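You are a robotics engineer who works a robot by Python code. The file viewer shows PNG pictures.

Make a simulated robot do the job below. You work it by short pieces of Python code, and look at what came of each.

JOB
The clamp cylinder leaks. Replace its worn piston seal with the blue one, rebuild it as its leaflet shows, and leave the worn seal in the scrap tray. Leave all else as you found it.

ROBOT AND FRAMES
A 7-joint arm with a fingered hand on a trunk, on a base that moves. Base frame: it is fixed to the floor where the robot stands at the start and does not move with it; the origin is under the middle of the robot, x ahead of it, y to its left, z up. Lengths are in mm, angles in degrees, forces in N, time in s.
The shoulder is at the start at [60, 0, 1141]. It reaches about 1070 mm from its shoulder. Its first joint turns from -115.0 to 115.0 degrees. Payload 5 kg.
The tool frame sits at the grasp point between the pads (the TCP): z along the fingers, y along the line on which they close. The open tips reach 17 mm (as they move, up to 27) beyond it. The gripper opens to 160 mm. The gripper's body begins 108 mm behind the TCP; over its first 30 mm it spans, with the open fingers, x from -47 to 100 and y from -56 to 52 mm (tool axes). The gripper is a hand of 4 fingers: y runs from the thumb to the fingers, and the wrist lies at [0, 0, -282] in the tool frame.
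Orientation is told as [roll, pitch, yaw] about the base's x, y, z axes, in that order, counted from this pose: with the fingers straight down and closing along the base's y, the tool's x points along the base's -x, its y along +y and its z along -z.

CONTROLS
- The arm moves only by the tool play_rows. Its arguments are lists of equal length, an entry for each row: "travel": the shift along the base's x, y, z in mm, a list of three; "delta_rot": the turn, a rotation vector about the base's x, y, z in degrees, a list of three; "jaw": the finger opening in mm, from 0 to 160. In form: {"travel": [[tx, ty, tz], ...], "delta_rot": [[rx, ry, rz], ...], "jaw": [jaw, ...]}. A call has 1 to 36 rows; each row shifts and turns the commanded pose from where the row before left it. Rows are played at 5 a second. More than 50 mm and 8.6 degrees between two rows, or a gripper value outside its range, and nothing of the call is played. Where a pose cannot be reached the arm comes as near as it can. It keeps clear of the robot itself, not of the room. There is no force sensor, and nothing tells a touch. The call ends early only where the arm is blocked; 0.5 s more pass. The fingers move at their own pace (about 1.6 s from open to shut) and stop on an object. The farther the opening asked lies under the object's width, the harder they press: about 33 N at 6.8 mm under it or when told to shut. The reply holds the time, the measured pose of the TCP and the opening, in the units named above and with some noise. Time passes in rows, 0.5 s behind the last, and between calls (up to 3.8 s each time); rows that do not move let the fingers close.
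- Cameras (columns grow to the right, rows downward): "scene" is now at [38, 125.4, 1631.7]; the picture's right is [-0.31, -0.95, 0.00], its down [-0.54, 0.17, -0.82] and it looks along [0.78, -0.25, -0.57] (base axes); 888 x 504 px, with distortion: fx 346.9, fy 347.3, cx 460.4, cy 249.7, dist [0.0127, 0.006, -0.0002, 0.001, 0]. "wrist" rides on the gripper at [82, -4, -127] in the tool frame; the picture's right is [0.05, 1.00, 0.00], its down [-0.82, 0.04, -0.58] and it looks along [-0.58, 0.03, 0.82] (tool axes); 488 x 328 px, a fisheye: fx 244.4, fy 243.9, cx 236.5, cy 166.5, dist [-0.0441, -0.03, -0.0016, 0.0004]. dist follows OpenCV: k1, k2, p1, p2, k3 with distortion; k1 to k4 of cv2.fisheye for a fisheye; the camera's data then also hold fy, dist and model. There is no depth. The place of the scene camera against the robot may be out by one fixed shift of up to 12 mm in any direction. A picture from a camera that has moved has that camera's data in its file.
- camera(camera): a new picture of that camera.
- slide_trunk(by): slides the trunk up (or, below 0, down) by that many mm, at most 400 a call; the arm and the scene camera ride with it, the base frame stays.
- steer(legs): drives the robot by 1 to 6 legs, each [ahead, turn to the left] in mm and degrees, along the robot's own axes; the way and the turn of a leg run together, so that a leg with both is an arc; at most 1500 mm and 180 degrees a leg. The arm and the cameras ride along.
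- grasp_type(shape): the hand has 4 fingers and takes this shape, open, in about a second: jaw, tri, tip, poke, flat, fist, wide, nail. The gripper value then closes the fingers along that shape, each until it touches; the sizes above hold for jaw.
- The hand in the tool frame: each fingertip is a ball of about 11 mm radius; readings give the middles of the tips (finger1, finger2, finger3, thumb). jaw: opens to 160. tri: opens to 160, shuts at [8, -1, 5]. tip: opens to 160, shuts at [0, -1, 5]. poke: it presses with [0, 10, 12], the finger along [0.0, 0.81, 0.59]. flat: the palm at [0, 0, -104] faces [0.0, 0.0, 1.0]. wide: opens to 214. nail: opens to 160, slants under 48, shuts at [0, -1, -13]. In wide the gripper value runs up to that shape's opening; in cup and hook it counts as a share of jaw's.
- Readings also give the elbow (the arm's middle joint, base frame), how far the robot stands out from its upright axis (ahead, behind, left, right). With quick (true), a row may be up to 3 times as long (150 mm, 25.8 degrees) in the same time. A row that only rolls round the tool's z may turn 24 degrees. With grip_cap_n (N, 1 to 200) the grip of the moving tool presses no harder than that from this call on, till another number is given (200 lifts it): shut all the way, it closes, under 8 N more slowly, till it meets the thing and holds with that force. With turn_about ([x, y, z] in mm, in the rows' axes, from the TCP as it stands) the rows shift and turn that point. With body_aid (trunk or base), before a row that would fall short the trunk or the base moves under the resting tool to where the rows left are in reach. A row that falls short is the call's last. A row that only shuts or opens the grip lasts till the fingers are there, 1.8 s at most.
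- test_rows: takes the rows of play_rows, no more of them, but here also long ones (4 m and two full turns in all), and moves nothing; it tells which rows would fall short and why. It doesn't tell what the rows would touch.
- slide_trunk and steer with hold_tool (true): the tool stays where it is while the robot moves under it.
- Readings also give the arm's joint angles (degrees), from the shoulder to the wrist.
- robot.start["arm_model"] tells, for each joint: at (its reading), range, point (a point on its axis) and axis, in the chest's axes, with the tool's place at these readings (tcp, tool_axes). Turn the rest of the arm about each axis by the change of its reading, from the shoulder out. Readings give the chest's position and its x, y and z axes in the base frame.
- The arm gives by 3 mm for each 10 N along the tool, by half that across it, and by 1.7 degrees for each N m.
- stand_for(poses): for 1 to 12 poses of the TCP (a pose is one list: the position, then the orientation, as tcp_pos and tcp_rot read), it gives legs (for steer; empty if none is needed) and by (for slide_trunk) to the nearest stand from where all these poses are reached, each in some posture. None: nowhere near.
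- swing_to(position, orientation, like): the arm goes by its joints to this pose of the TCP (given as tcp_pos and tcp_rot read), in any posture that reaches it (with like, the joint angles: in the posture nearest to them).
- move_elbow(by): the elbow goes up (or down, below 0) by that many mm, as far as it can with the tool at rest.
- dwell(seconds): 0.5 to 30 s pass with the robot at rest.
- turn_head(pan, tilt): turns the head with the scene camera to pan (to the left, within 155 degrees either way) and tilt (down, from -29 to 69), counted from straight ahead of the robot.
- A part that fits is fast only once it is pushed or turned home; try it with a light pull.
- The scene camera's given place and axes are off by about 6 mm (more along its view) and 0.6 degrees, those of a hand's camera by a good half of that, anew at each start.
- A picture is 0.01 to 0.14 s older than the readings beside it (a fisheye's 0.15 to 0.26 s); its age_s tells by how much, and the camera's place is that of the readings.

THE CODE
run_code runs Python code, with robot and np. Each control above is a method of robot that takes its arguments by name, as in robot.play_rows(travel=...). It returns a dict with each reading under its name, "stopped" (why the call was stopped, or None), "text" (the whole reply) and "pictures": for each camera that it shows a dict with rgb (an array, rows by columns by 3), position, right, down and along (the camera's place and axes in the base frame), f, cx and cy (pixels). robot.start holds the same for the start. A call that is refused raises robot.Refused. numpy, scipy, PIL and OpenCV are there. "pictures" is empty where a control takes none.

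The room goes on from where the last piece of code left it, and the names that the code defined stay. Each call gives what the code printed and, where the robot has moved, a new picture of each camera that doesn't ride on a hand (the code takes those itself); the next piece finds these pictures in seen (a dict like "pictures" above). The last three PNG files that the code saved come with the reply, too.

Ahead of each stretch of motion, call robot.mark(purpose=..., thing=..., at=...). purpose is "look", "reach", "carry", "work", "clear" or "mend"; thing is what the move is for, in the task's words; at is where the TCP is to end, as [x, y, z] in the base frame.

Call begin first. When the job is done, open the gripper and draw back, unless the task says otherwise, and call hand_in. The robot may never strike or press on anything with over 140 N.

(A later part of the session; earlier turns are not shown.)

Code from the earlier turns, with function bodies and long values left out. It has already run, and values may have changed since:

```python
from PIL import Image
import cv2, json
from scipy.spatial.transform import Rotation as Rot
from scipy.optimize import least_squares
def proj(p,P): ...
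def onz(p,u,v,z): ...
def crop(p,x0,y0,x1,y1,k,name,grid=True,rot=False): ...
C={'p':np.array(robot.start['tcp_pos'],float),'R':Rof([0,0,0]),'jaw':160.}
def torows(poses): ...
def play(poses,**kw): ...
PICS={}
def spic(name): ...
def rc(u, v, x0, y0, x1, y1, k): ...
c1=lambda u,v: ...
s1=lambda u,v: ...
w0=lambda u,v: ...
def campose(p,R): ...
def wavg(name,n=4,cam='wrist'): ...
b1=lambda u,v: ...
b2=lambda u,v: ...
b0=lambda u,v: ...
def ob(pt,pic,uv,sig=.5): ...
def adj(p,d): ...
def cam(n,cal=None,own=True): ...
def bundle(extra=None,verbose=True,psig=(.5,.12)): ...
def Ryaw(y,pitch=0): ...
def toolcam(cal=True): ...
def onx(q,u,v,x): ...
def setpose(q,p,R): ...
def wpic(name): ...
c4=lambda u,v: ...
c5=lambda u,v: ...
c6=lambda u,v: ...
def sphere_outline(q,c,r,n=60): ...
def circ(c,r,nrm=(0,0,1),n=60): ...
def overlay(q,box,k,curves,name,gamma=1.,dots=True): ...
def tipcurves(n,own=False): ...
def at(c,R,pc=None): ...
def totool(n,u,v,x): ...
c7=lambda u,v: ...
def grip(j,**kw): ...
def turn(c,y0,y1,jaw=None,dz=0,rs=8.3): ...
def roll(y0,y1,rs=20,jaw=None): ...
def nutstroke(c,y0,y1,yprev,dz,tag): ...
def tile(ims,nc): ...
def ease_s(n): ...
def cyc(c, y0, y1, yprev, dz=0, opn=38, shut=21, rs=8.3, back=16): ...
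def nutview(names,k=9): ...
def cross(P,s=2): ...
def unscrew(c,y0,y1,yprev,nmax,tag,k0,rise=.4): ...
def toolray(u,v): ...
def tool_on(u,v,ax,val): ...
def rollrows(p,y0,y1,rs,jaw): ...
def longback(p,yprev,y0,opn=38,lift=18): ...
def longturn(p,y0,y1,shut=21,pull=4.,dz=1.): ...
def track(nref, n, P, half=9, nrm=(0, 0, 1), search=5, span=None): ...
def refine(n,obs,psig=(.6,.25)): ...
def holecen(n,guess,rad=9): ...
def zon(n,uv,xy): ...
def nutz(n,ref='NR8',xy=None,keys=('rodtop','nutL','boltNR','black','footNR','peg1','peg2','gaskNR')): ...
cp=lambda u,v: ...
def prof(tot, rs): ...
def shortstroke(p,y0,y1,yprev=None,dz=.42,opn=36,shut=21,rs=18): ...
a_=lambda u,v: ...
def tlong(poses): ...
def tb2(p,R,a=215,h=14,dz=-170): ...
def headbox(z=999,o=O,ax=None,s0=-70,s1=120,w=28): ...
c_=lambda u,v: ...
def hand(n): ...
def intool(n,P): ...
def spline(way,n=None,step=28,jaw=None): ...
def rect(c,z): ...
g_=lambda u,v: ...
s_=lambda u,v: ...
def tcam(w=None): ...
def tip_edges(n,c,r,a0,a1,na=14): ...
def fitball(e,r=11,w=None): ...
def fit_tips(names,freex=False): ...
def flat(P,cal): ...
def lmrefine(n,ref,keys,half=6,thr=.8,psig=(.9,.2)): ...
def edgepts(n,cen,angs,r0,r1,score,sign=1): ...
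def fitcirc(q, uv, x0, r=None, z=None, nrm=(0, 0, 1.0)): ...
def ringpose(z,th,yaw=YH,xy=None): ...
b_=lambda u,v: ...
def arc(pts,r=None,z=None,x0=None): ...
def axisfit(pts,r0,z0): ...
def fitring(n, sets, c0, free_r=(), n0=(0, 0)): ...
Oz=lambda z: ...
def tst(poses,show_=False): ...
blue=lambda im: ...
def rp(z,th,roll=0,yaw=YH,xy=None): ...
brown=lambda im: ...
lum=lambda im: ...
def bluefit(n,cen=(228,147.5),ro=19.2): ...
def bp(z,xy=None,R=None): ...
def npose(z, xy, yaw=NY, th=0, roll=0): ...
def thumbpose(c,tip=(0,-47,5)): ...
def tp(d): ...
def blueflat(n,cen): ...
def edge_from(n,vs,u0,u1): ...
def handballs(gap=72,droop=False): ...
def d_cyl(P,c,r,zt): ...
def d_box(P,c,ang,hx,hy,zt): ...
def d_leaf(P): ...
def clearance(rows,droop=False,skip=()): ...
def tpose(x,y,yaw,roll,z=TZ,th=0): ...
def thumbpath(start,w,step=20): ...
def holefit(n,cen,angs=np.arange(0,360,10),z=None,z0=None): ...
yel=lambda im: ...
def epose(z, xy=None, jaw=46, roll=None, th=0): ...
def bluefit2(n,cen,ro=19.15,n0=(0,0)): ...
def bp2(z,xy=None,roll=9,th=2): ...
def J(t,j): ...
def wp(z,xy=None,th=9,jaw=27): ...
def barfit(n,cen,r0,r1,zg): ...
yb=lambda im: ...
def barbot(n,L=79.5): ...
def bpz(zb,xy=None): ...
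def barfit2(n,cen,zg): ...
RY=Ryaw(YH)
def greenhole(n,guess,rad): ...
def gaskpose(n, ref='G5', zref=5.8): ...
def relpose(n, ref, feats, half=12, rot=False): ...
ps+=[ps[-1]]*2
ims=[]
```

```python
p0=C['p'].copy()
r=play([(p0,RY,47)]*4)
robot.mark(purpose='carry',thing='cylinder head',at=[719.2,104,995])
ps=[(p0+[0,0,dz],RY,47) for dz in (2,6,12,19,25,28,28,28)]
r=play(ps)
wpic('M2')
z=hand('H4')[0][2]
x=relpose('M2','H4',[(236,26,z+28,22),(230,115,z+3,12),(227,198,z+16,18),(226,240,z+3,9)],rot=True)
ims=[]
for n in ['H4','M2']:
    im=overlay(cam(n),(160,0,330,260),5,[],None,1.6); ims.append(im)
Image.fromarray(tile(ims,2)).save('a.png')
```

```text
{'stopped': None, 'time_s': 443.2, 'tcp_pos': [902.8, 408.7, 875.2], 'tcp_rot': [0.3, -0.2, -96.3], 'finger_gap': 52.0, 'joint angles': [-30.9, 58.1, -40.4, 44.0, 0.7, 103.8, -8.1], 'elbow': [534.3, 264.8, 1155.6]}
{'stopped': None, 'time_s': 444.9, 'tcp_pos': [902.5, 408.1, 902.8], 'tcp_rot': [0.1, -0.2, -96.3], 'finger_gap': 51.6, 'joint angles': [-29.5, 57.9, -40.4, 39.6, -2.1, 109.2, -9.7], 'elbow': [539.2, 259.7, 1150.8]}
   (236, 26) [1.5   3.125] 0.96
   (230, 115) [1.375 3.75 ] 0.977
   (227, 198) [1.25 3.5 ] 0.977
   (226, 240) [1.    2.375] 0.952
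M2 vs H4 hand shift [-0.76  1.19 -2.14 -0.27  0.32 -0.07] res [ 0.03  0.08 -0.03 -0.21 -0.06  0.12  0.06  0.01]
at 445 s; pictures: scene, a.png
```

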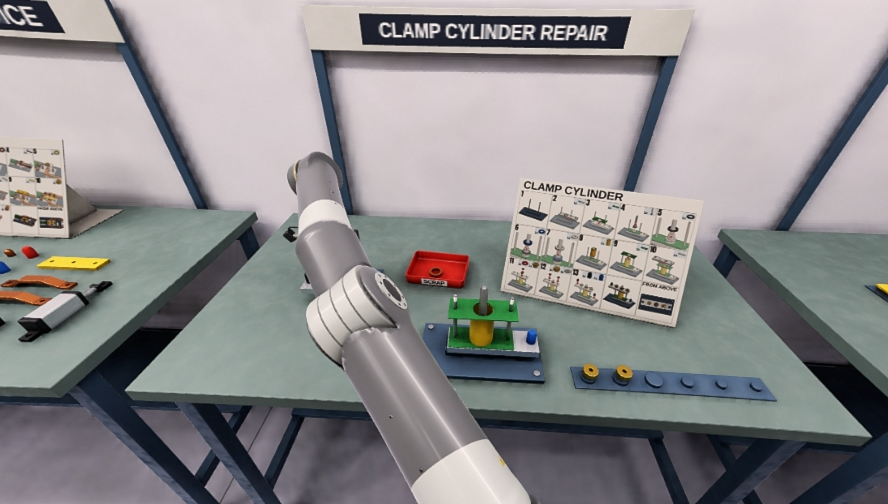

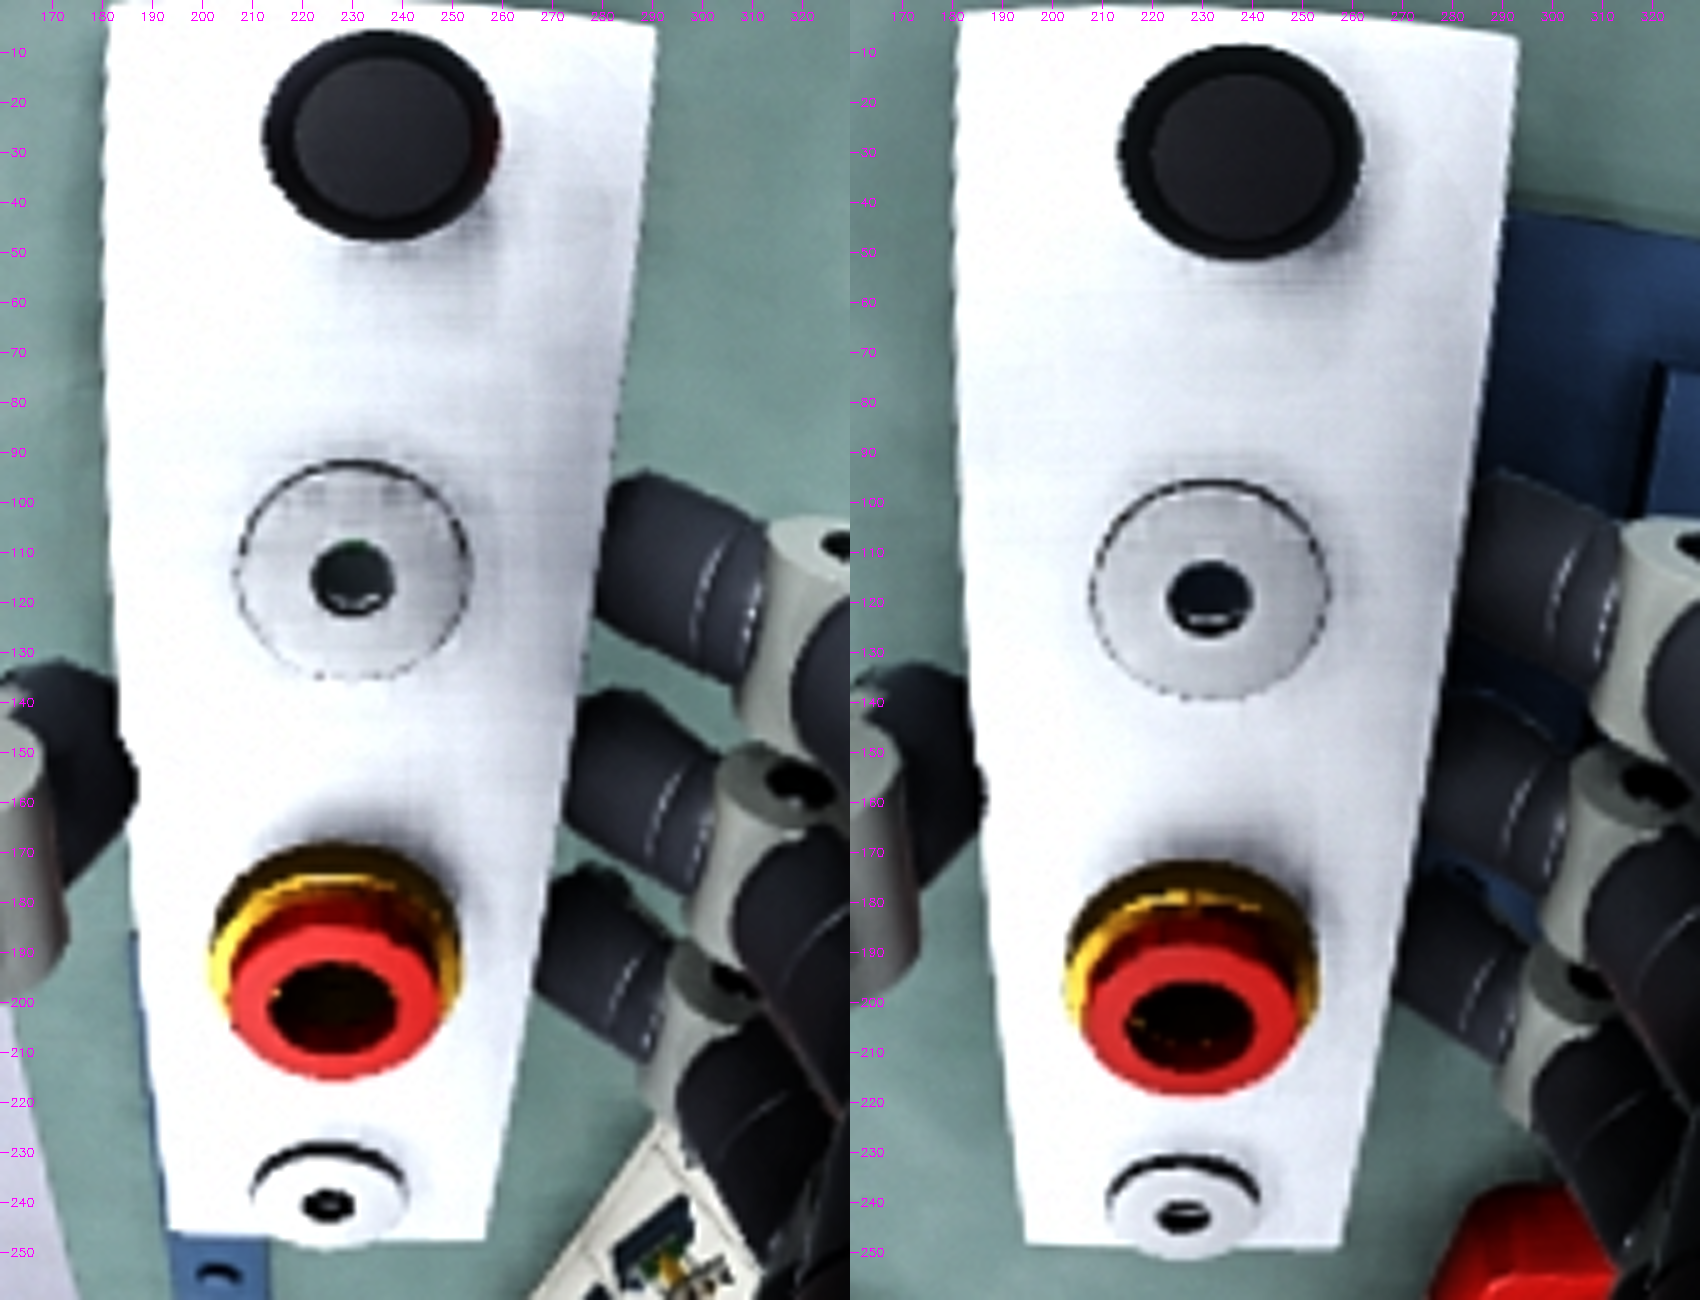

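```python
def brightcen(n,guess,rad,thr=215):
    g=PICS[n]['rgb'].astype(float).min(2); u0,v0=guess
    V,U=np.mgrid[:g.shape[0],:g.shape[1]]
    for _ in range(4):
        m=(U-u0)**2+(V-v0)**2<rad**2; w=np.clip((g-thr+40)/40,0,1)*m
        u0,v0=(w*U).sum()/w.sum(),(w*V).sum()/w.sum()
    return np.array([u0,v0]).round(2)
for n,gl,gr in [('H4',(230,115.3),(225.3,240.8)),('M2',(231.4,119.3),(226.2,243))]:
    a=holecen(n,gl,12); b=holecen(n,gr,7)
    print(n,a.round(2),b.round(2))
    for z in (-3,-4,-5,-6,-7,-8):
        A=tool_on(*a,2,z);B=tool_on(*b,2,z); print('  ',z,A.round(2),B.round(2),np.linalg.norm(A-B).round(2))
for n in ['J8','J9','G1','G2']:
    a=brightcen(n,(231.7,84.5),6.5); b=brightcen(n,(225.2,246.5),3.5)
    print(n,a,b)
    for z in (-29,-30,-31):
        A=tool_on(*a,2,z);B=tool_on(*b,2,z); print('  ',z,A.round(2),B.round(2),np.linalg.norm(A-B).round(2))
ims=[overlay(cam(n),(200,90,260,270),7,[],None,1.6) for n in ['H1','H2','H3','M2']]
Image.fromarray(tile(ims,4)).save('a.png')
```

```text
H4 [229.99 115.27] [225.3  240.73]
   -3 [29.06 -0.24 -3.  ] [-83.82  -0.4   -3.  ] 112.88
   -4 [29.5  -0.25 -4.  ] [-82.48  -0.4   -4.  ] 111.98
   -5 [29.93 -0.25 -5.  ] [-81.15  -0.4   -5.  ] 111.08
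   -6 [30.37 -0.25 -6.  ] [-79.82  -0.41  -6.  ] 110.19
   -7 [30.8  -0.26 -7.  ] [-78.49  -0.41  -7.  ] 109.29
   -8 [31.24 -0.26 -8.  ] [-77.15  -0.41  -8.  ] 108.39
M2 [231.46 119.17] [226.16 243.13]
   -3 [26.67  0.68 -3.  ] [-87.31   0.39  -3.  ] 113.99
   -4 [27.13  0.67 -4.  ] [-85.95   0.38  -4.  ] 113.08
   -5 [27.58  0.66 -5.  ] [-84.59   0.38  -5.  ] 112.17
   -6 [28.04  0.65 -6.  ] [-83.23   0.37  -6.  ] 111.27
   -7 [28.49  0.64 -7.  ] [-81.87   0.36  -7.  ] 110.36
   -8 [28.95  0.63 -8.  ] [-80.51   0.35  -8.  ] 109.46
J8 [231.7   84.04] [225.01 246.97]
   -29 [ 55.03  -0.2  -29.  ] [-56.63  -0.54 -29.  ] 111.66
   -30 [ 55.32  -0.2  -30.  ] [-55.22  -0.54 -30.  ] 110.54
   -31 [ 55.6   -0.21 -31.  ] [-53.82  -0.54 -31.  ] 109.42
J9 [231.66  83.98] [225.01 247.02]
   -29 [ 55.05  -0.22 -29.  ] [-56.69  -0.54 -29.  ] 111.75
   -30 [ 55.34  -0.22 -30.  ] [-55.29  -0.54 -30.  ] 110.63
   -31 [ 55.63  -0.23 -31.  ] [-53.88  -0.54 -31.  ] 109.51
G1 [231.7   85.02] [224.99 247.98]
   -29 [ 54.58  -0.18 -29.  ] [-57.89  -0.54 -29.  ] 112.48
   -30 [ 54.88  -0.18 -30.  ] [-56.47  -0.54 -30.  ] 111.35
   -31 [ 55.17  -0.19 -31.  ] [-55.05  -0.54 -31.  ] 110.22
G2 [231.9   84.34] [225.08 246.88]
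   -29 [ 54.9   -0.11 -29.  ] [-56.52  -0.49 -29.  ] 111.41
   -30 [ 55.19  -0.11 -30.  ] [-55.11  -0.49 -30.  ] 110.3
   -31 [ 55.48  -0.12 -31.  ] [-53.7  -0.5 -31. ] 109.18
at 445 s; pictures: a.png
```

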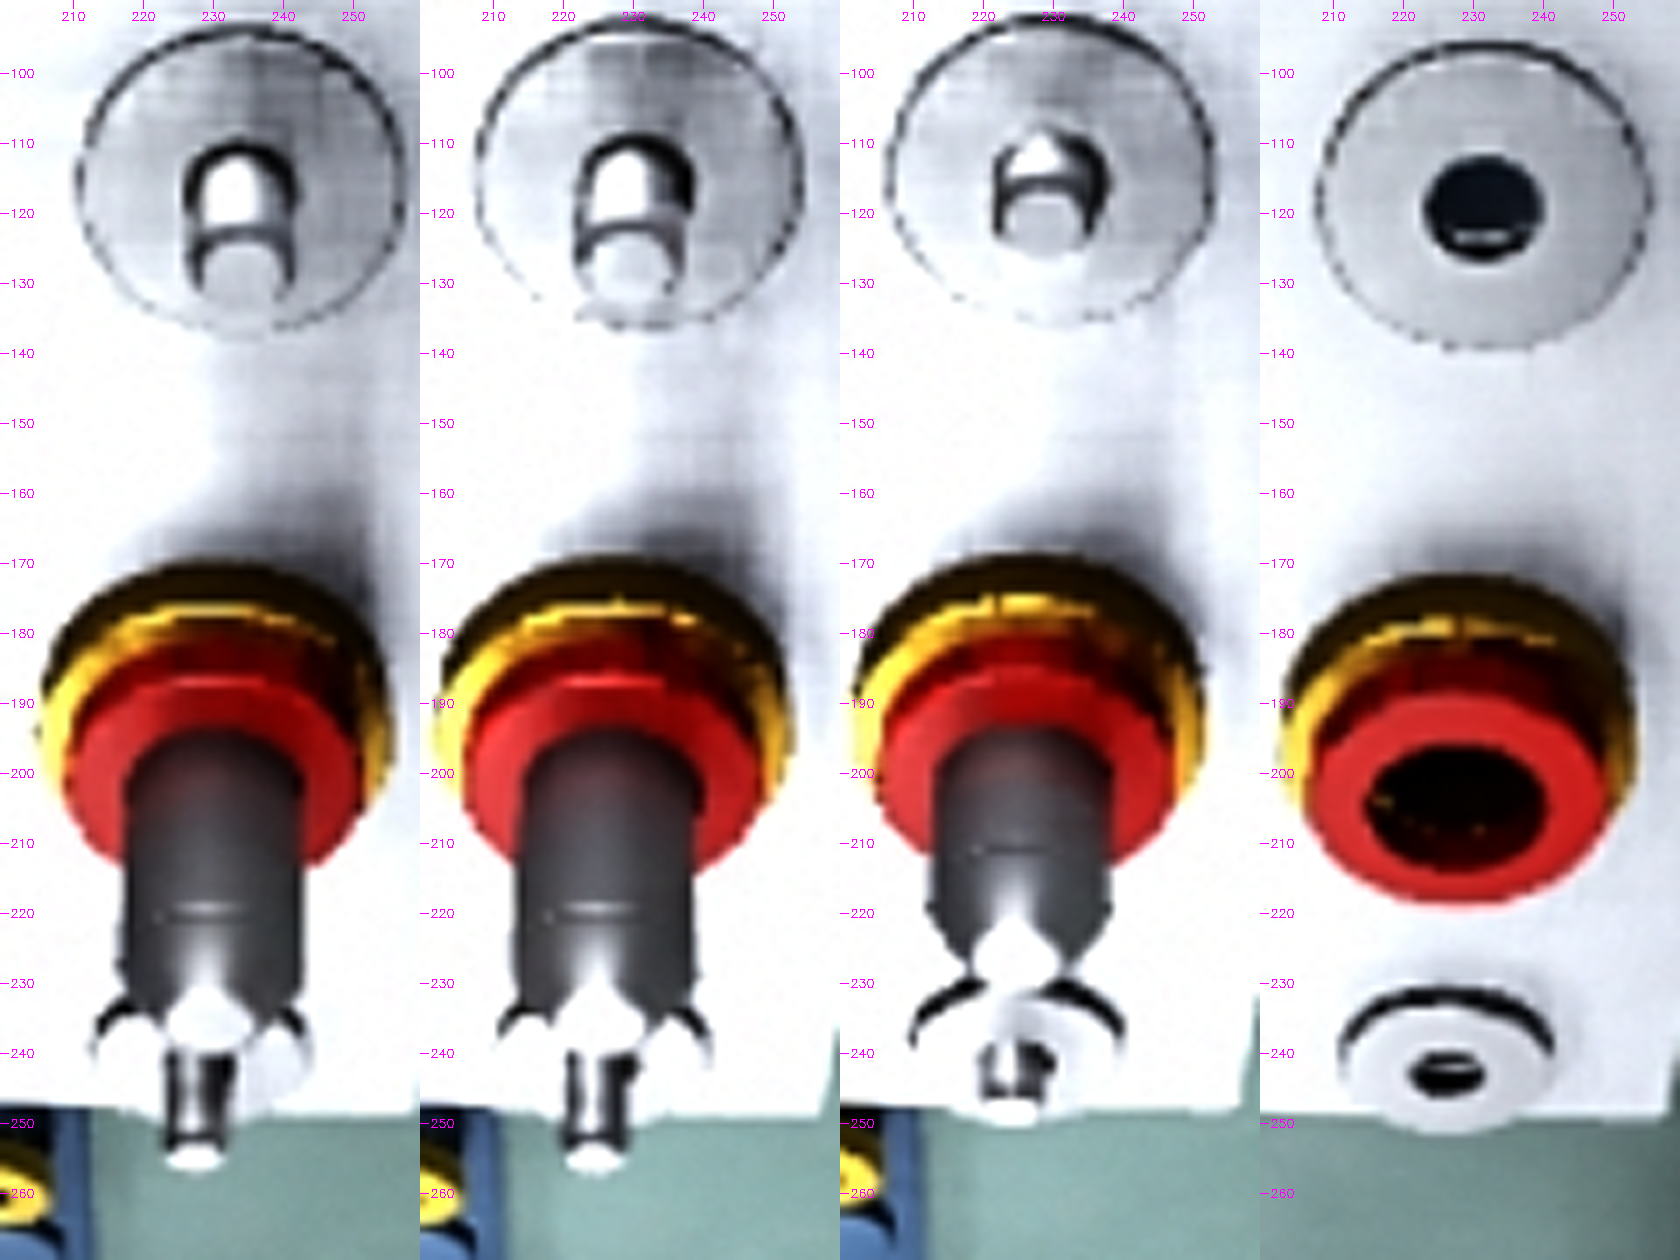

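```python
HT=np.array([719.15,103.65,0])
way=[((899,399,950),RY,47),((850,320,1040),RY,47),((772,198,1074),RY,47),((726,116,1074),RY,47),(HT+[0,0,1064],RY,47)]
ps=spline(way,step=24); ps+=[ps[-1]]*3
for q in ps: print(q[0].round(0).tolist(),end=' ')
print(len(ps),tst(ps))
r=play(ps)
wpic('M3'); spic('SM3')
z=hand('M2')[0][2]
x=relpose('M3','M2',[(237,30,z+30,22),(231,119,z+7,12),(228,202,z+18,18),(226,243,z+7,9)],rot=True)
ims=[]
for n in ['H4','M3']:
    im=overlay(cam(n),(100,0,488,328),2,[],None,1.); ims.append(im)
Image.fromarray(tile(ims,2)).save('a.png')
crop(PICS['SM3'],410,240,550,380,7,'b.png')
```

```text
[904.0, 407.0, 909.0] [903.0, 406.0, 922.0] [900.0, 402.0, 941.0] [897.0, 395.0, 961.0] [890.0, 385.0, 980.0] [882.0, 371.0, 998.0] [872.0, 355.0, 1015.0] [862.0, 338.0, 1029.0] [851.0, 322.0, 1039.0] [841.0, 305.0, 1047.0] [829.0, 287.0, 1055.0] [817.0, 269.0, 1061.0] [804.0, 249.0, 1067.0] [792.0, 230.0, 1071.0] [779.0, 210.0, 1074.0] [768.0, 190.0, 1074.0] [756.0, 170.0, 1074.0] [744.0, 149.0, 1074.0] [733.0, 129.0, 1074.0] [726.0, 115.0, 1074.0] [721.0, 107.0, 1068.0] [719.0, 104.0, 1064.0] [719.0, 104.0, 1064.0] [719.0, 104.0, 1064.0] [719.0, 104.0, 1064.0] 25 every row is in reach
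{'stopped': None, 'time_s': 450.0, 'tcp_pos': [719.2, 104.3, 1064.6], 'tcp_rot': [0.1, -0.2, -96.4], 'finger_gap': 51.6, 'joint angles': [-46.2, 4.1, -55.0, 94.9, -27.4, 99.4, -19.3], 'elbow': [326.8, 70.1, 1355.9]}
   (237, 30) [0.25 0.  ] 0.99
   (231, 119) [ 0.25  -0.125] 0.986
   (228, 202) [0. 0.] 0.993
   (226, 243) [0. 0.] 0.989
M3 vs M2 hand shift [-0.12  0.03  0.07  0.07  0.22  0.07] res [ 0.   -0.03 -0.02  0.08  0.03 -0.05 -0.02  0.  ]
at 450 s; pictures: scene, a.png, b.png
```

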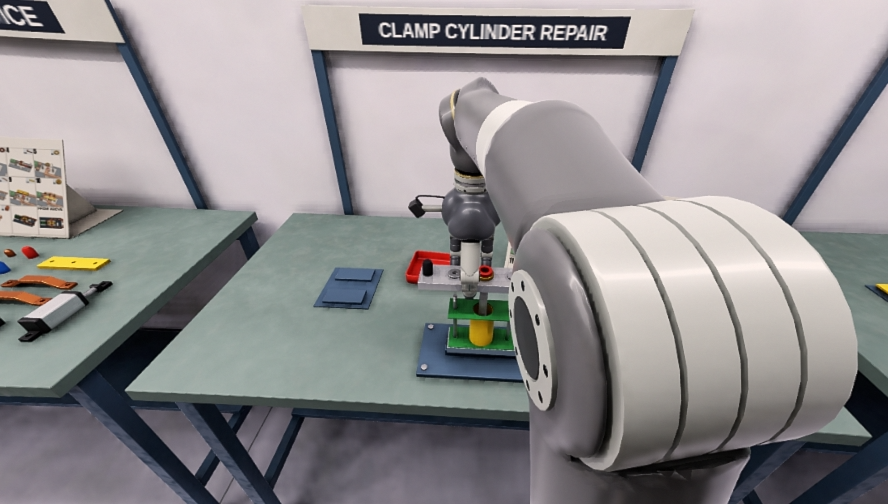

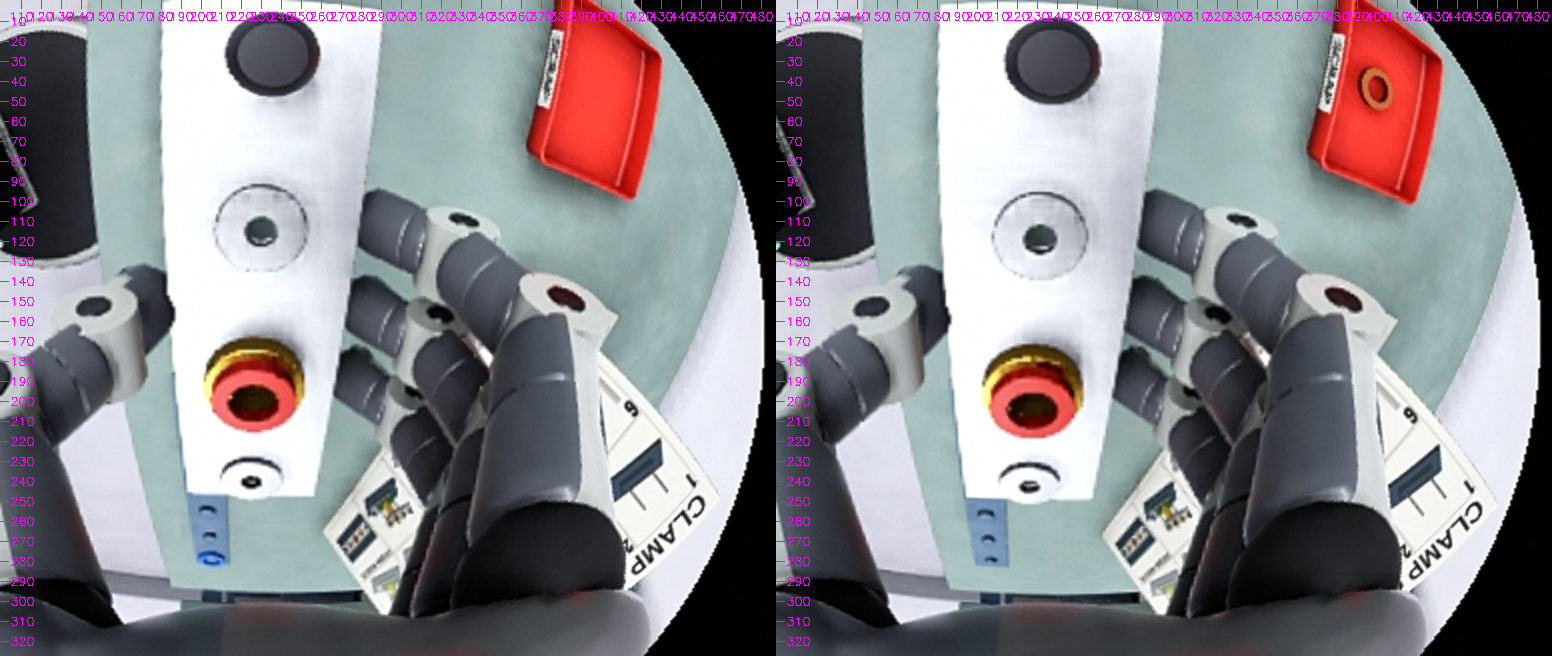

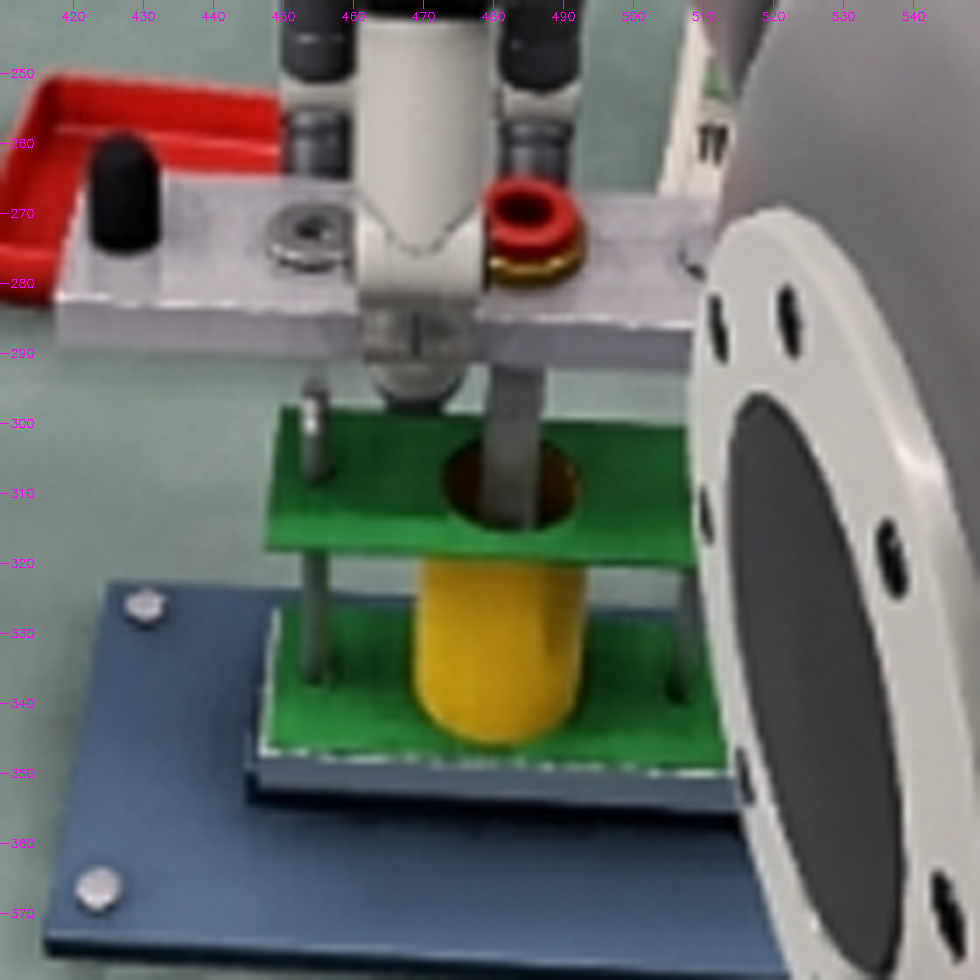

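```python
z=[1062,1058,1054,1050,1046,1042,1038,1034,1030.5,1027.5,1024.5,1021.5,1019,1017.5,1017,1017,1017]
r=play([(HT+[0,0,zz],RY,47) for zz in z])
wpic('M4'); spic('SM4')
z=hand('M3')[0][2]
x=relpose('M4','M3',[(237,30,z+30,22),(231,119,z+7,20),(228,202,z+18,18),(226,243,z+7,9)],rot=True)
ims=[overlay(cam(n),(195,85,265,270),7,[],None,1.6) for n in ['M3','M4']]
Image.fromarray(tile(ims,4)).save('a.png')
crop(PICS['SM4'],410,240,550,380,7,'b.png')
```

```text
{'stopped': None, 'time_s': 453.5, 'tcp_pos': [717.5, 104.0, 1016.1], 'tcp_rot': [0.1, -0.2, -96.3], 'finger_gap': 51.6, 'joint angles': [-45.4, 4.9, -54.4, 101.1, -22.9, 90.5, -16.3], 'elbow': [327.1, 74.3, 1353.2]}
   (237, 30) [-1.75   0.125] 0.992
   (231, 119) [-1.     0.125] 0.977
   (228, 202) [0.25 0.25] 0.636
   (226, 243) [-0.375 -0.25 ] 0.973
M4 vs M3 hand shift [ 0.47 -0.13 -0.16 -0.25  0.1  -0.12] res [ 0.    0.01 -0.01 -0.01  0.    0.01]
at 454 s; pictures: scene, a.png, b.png
```

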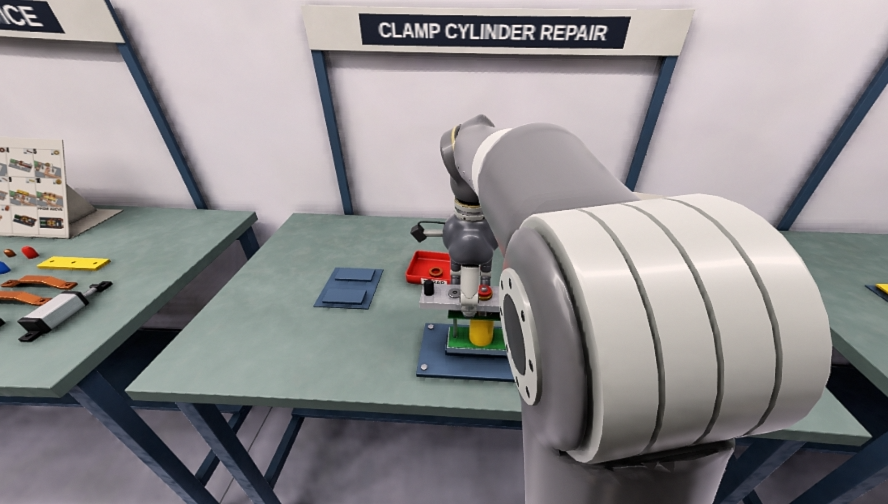

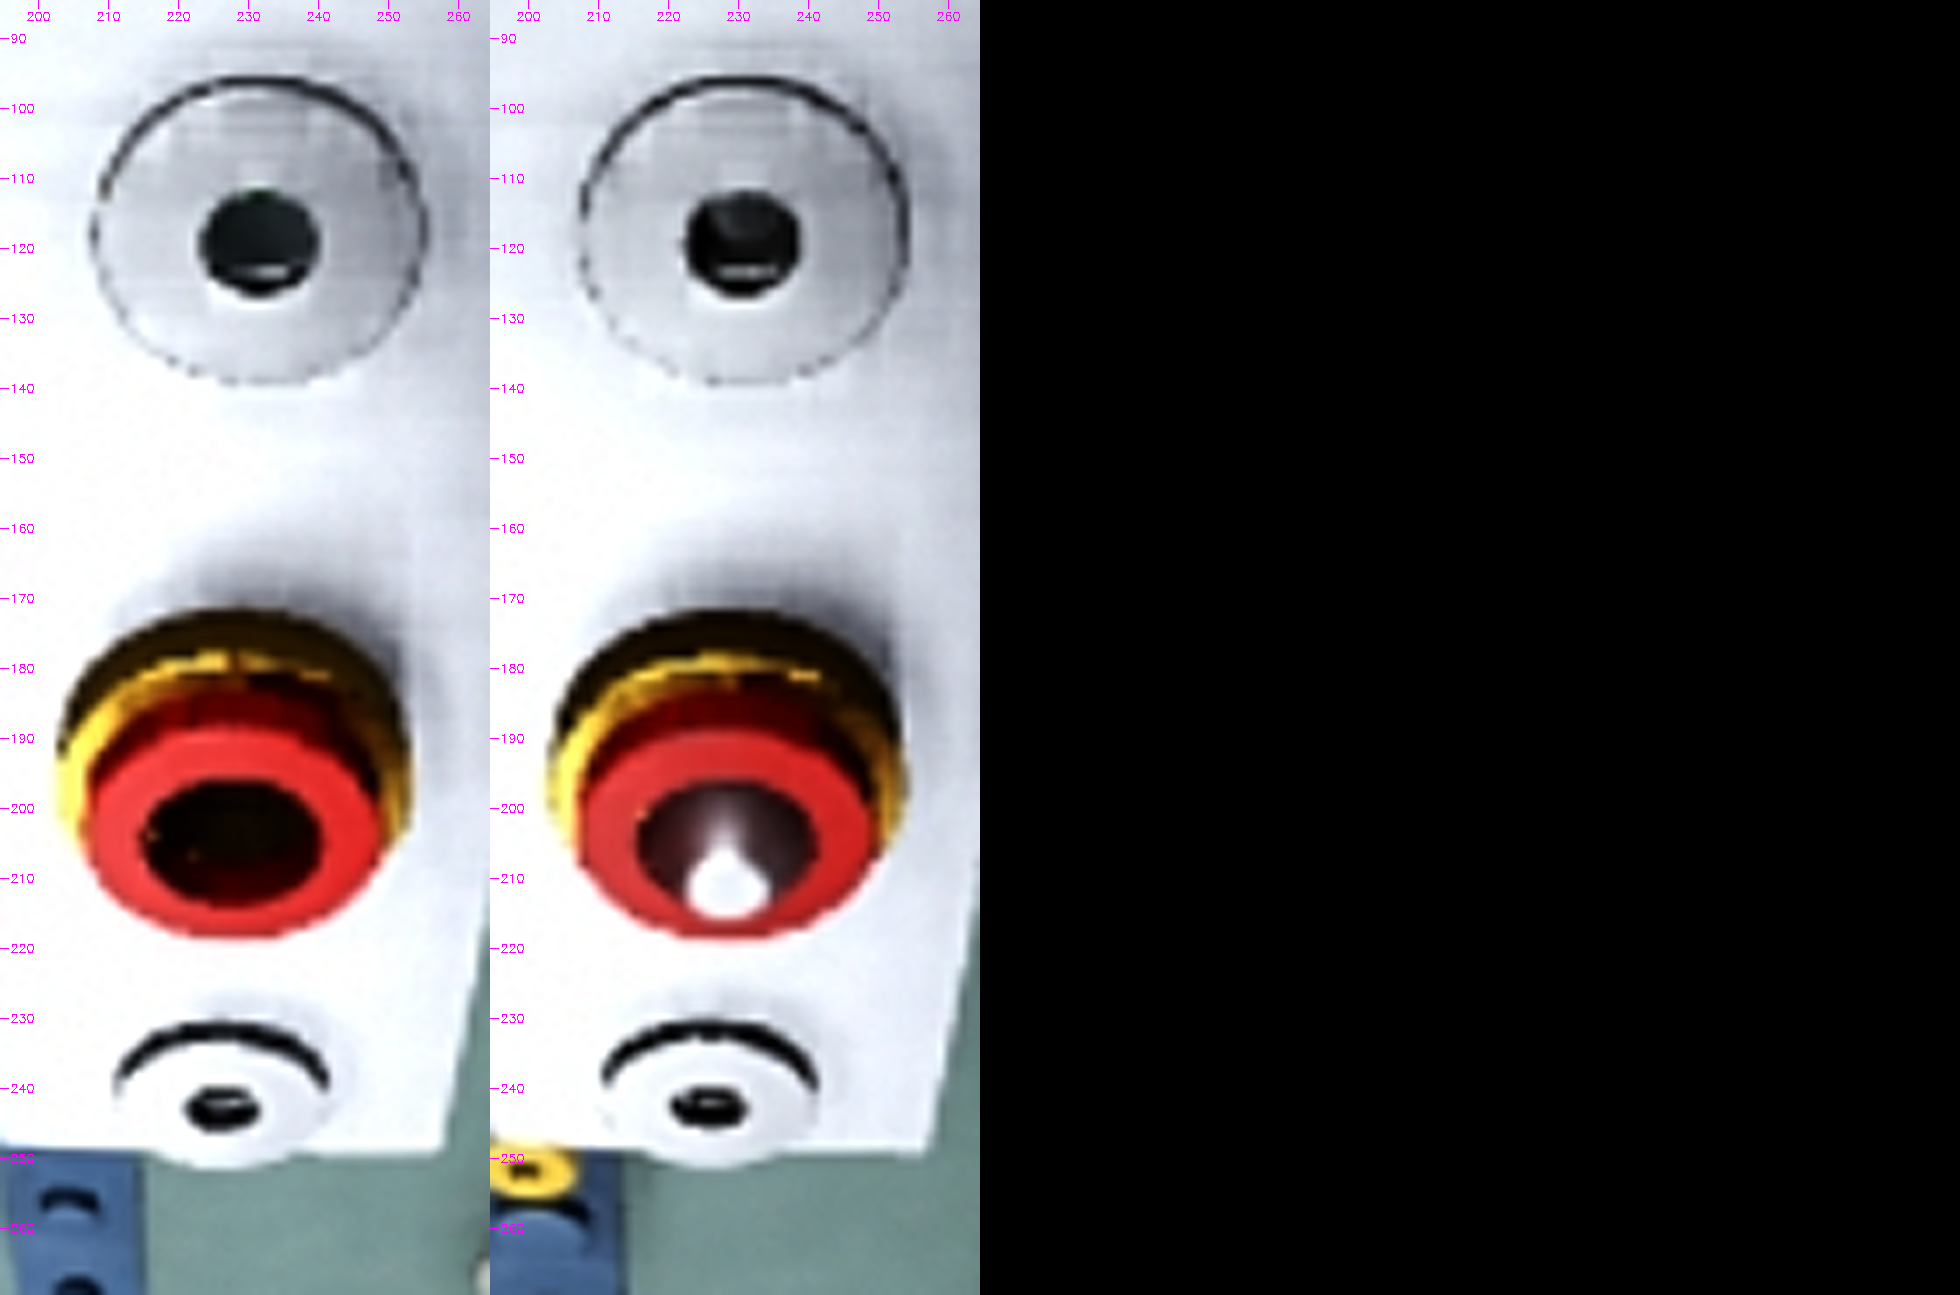

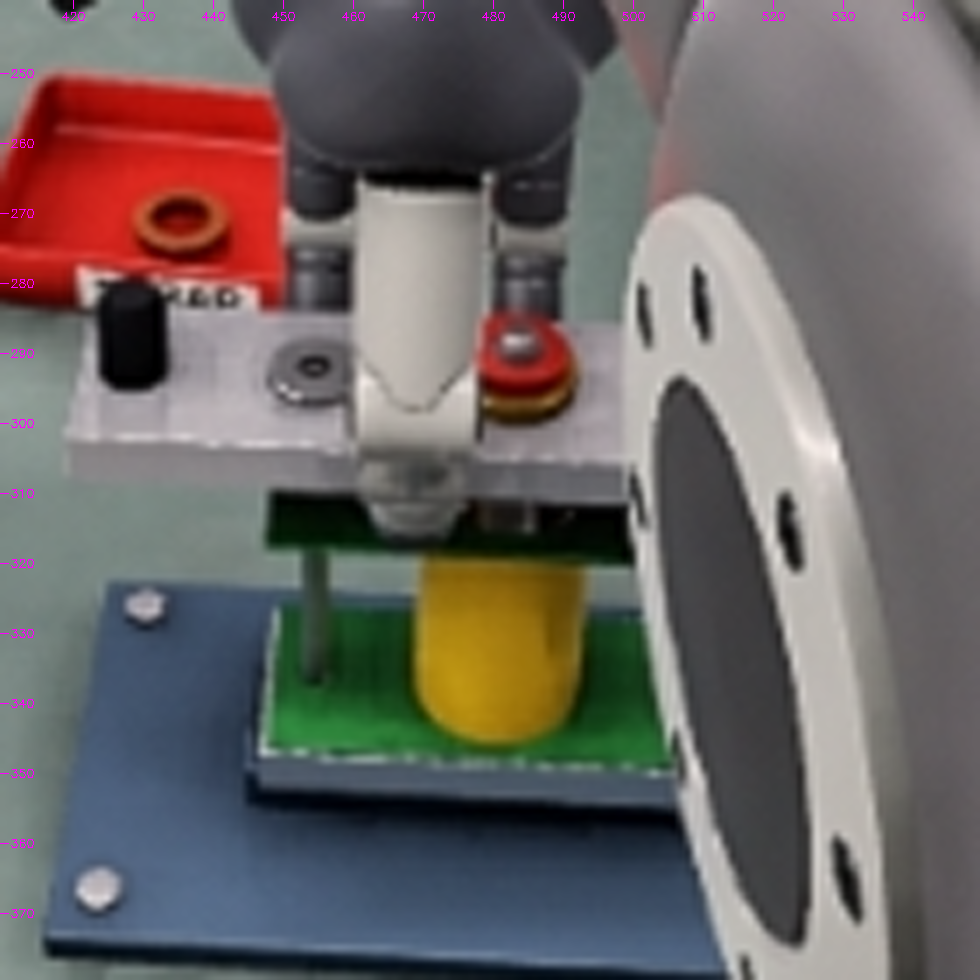

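```python
HT2=HT+[-0.2,0,0]
z=[1015.5,1013.5,1011.5,1009.5,1007.5,1005,1002.5,1000,997.8,996.2,995.2,995,995,995]
r=play([(HT2+[0,0,zz],RY,47) for zz in z])
wpic('M5'); spic('SM5')
z=hand('M3')[0][2]
x=relpose('M5','M3',[(237,30,z+30,22),(231,99,z+7,7),(228,176,z+10,7),(257,248,z+3,5),(196,248,z+3,5)],rot=True)
ims=[overlay(cam(n),(195,85,265,270),7,[],None,1.6) for n in ['H2','M5']]
Image.fromarray(tile(ims,2)).save('a.png')
crop(PICS['SM5'],410,240,550,380,7,'b.png')
```

```text
{'stopped': None, 'time_s': 456.4, 'tcp_pos': [717.8, 103.9, 996.1], 'tcp_rot': [0.2, -0.2, -96.3], 'finger_gap': 51.6, 'joint angles': [-44.8, 5.7, -54.1, 103.7, -20.7, 86.6, -15.4], 'elbow': [329.6, 75.1, 1355.2]}
   (237, 30) [-2.125  0.   ] 0.991
   (231, 99) [-1.375  0.   ] 0.868
   (228, 176) [-0.625  0.125] 0.968
   (257, 248) [-0.375  0.   ] 0.992
   (196, 248) [-0.375  0.   ] 0.881
M5 vs M3 hand shift [ 0.55 -0.07 -0.12 -0.05  0.08 -0.16] res [ 0.04 -0.02  0.08  0.05 -0.26 -0.04  0.07 -0.    0.08  0.01]
at 456 s; pictures: scene, a.png, b.png
```

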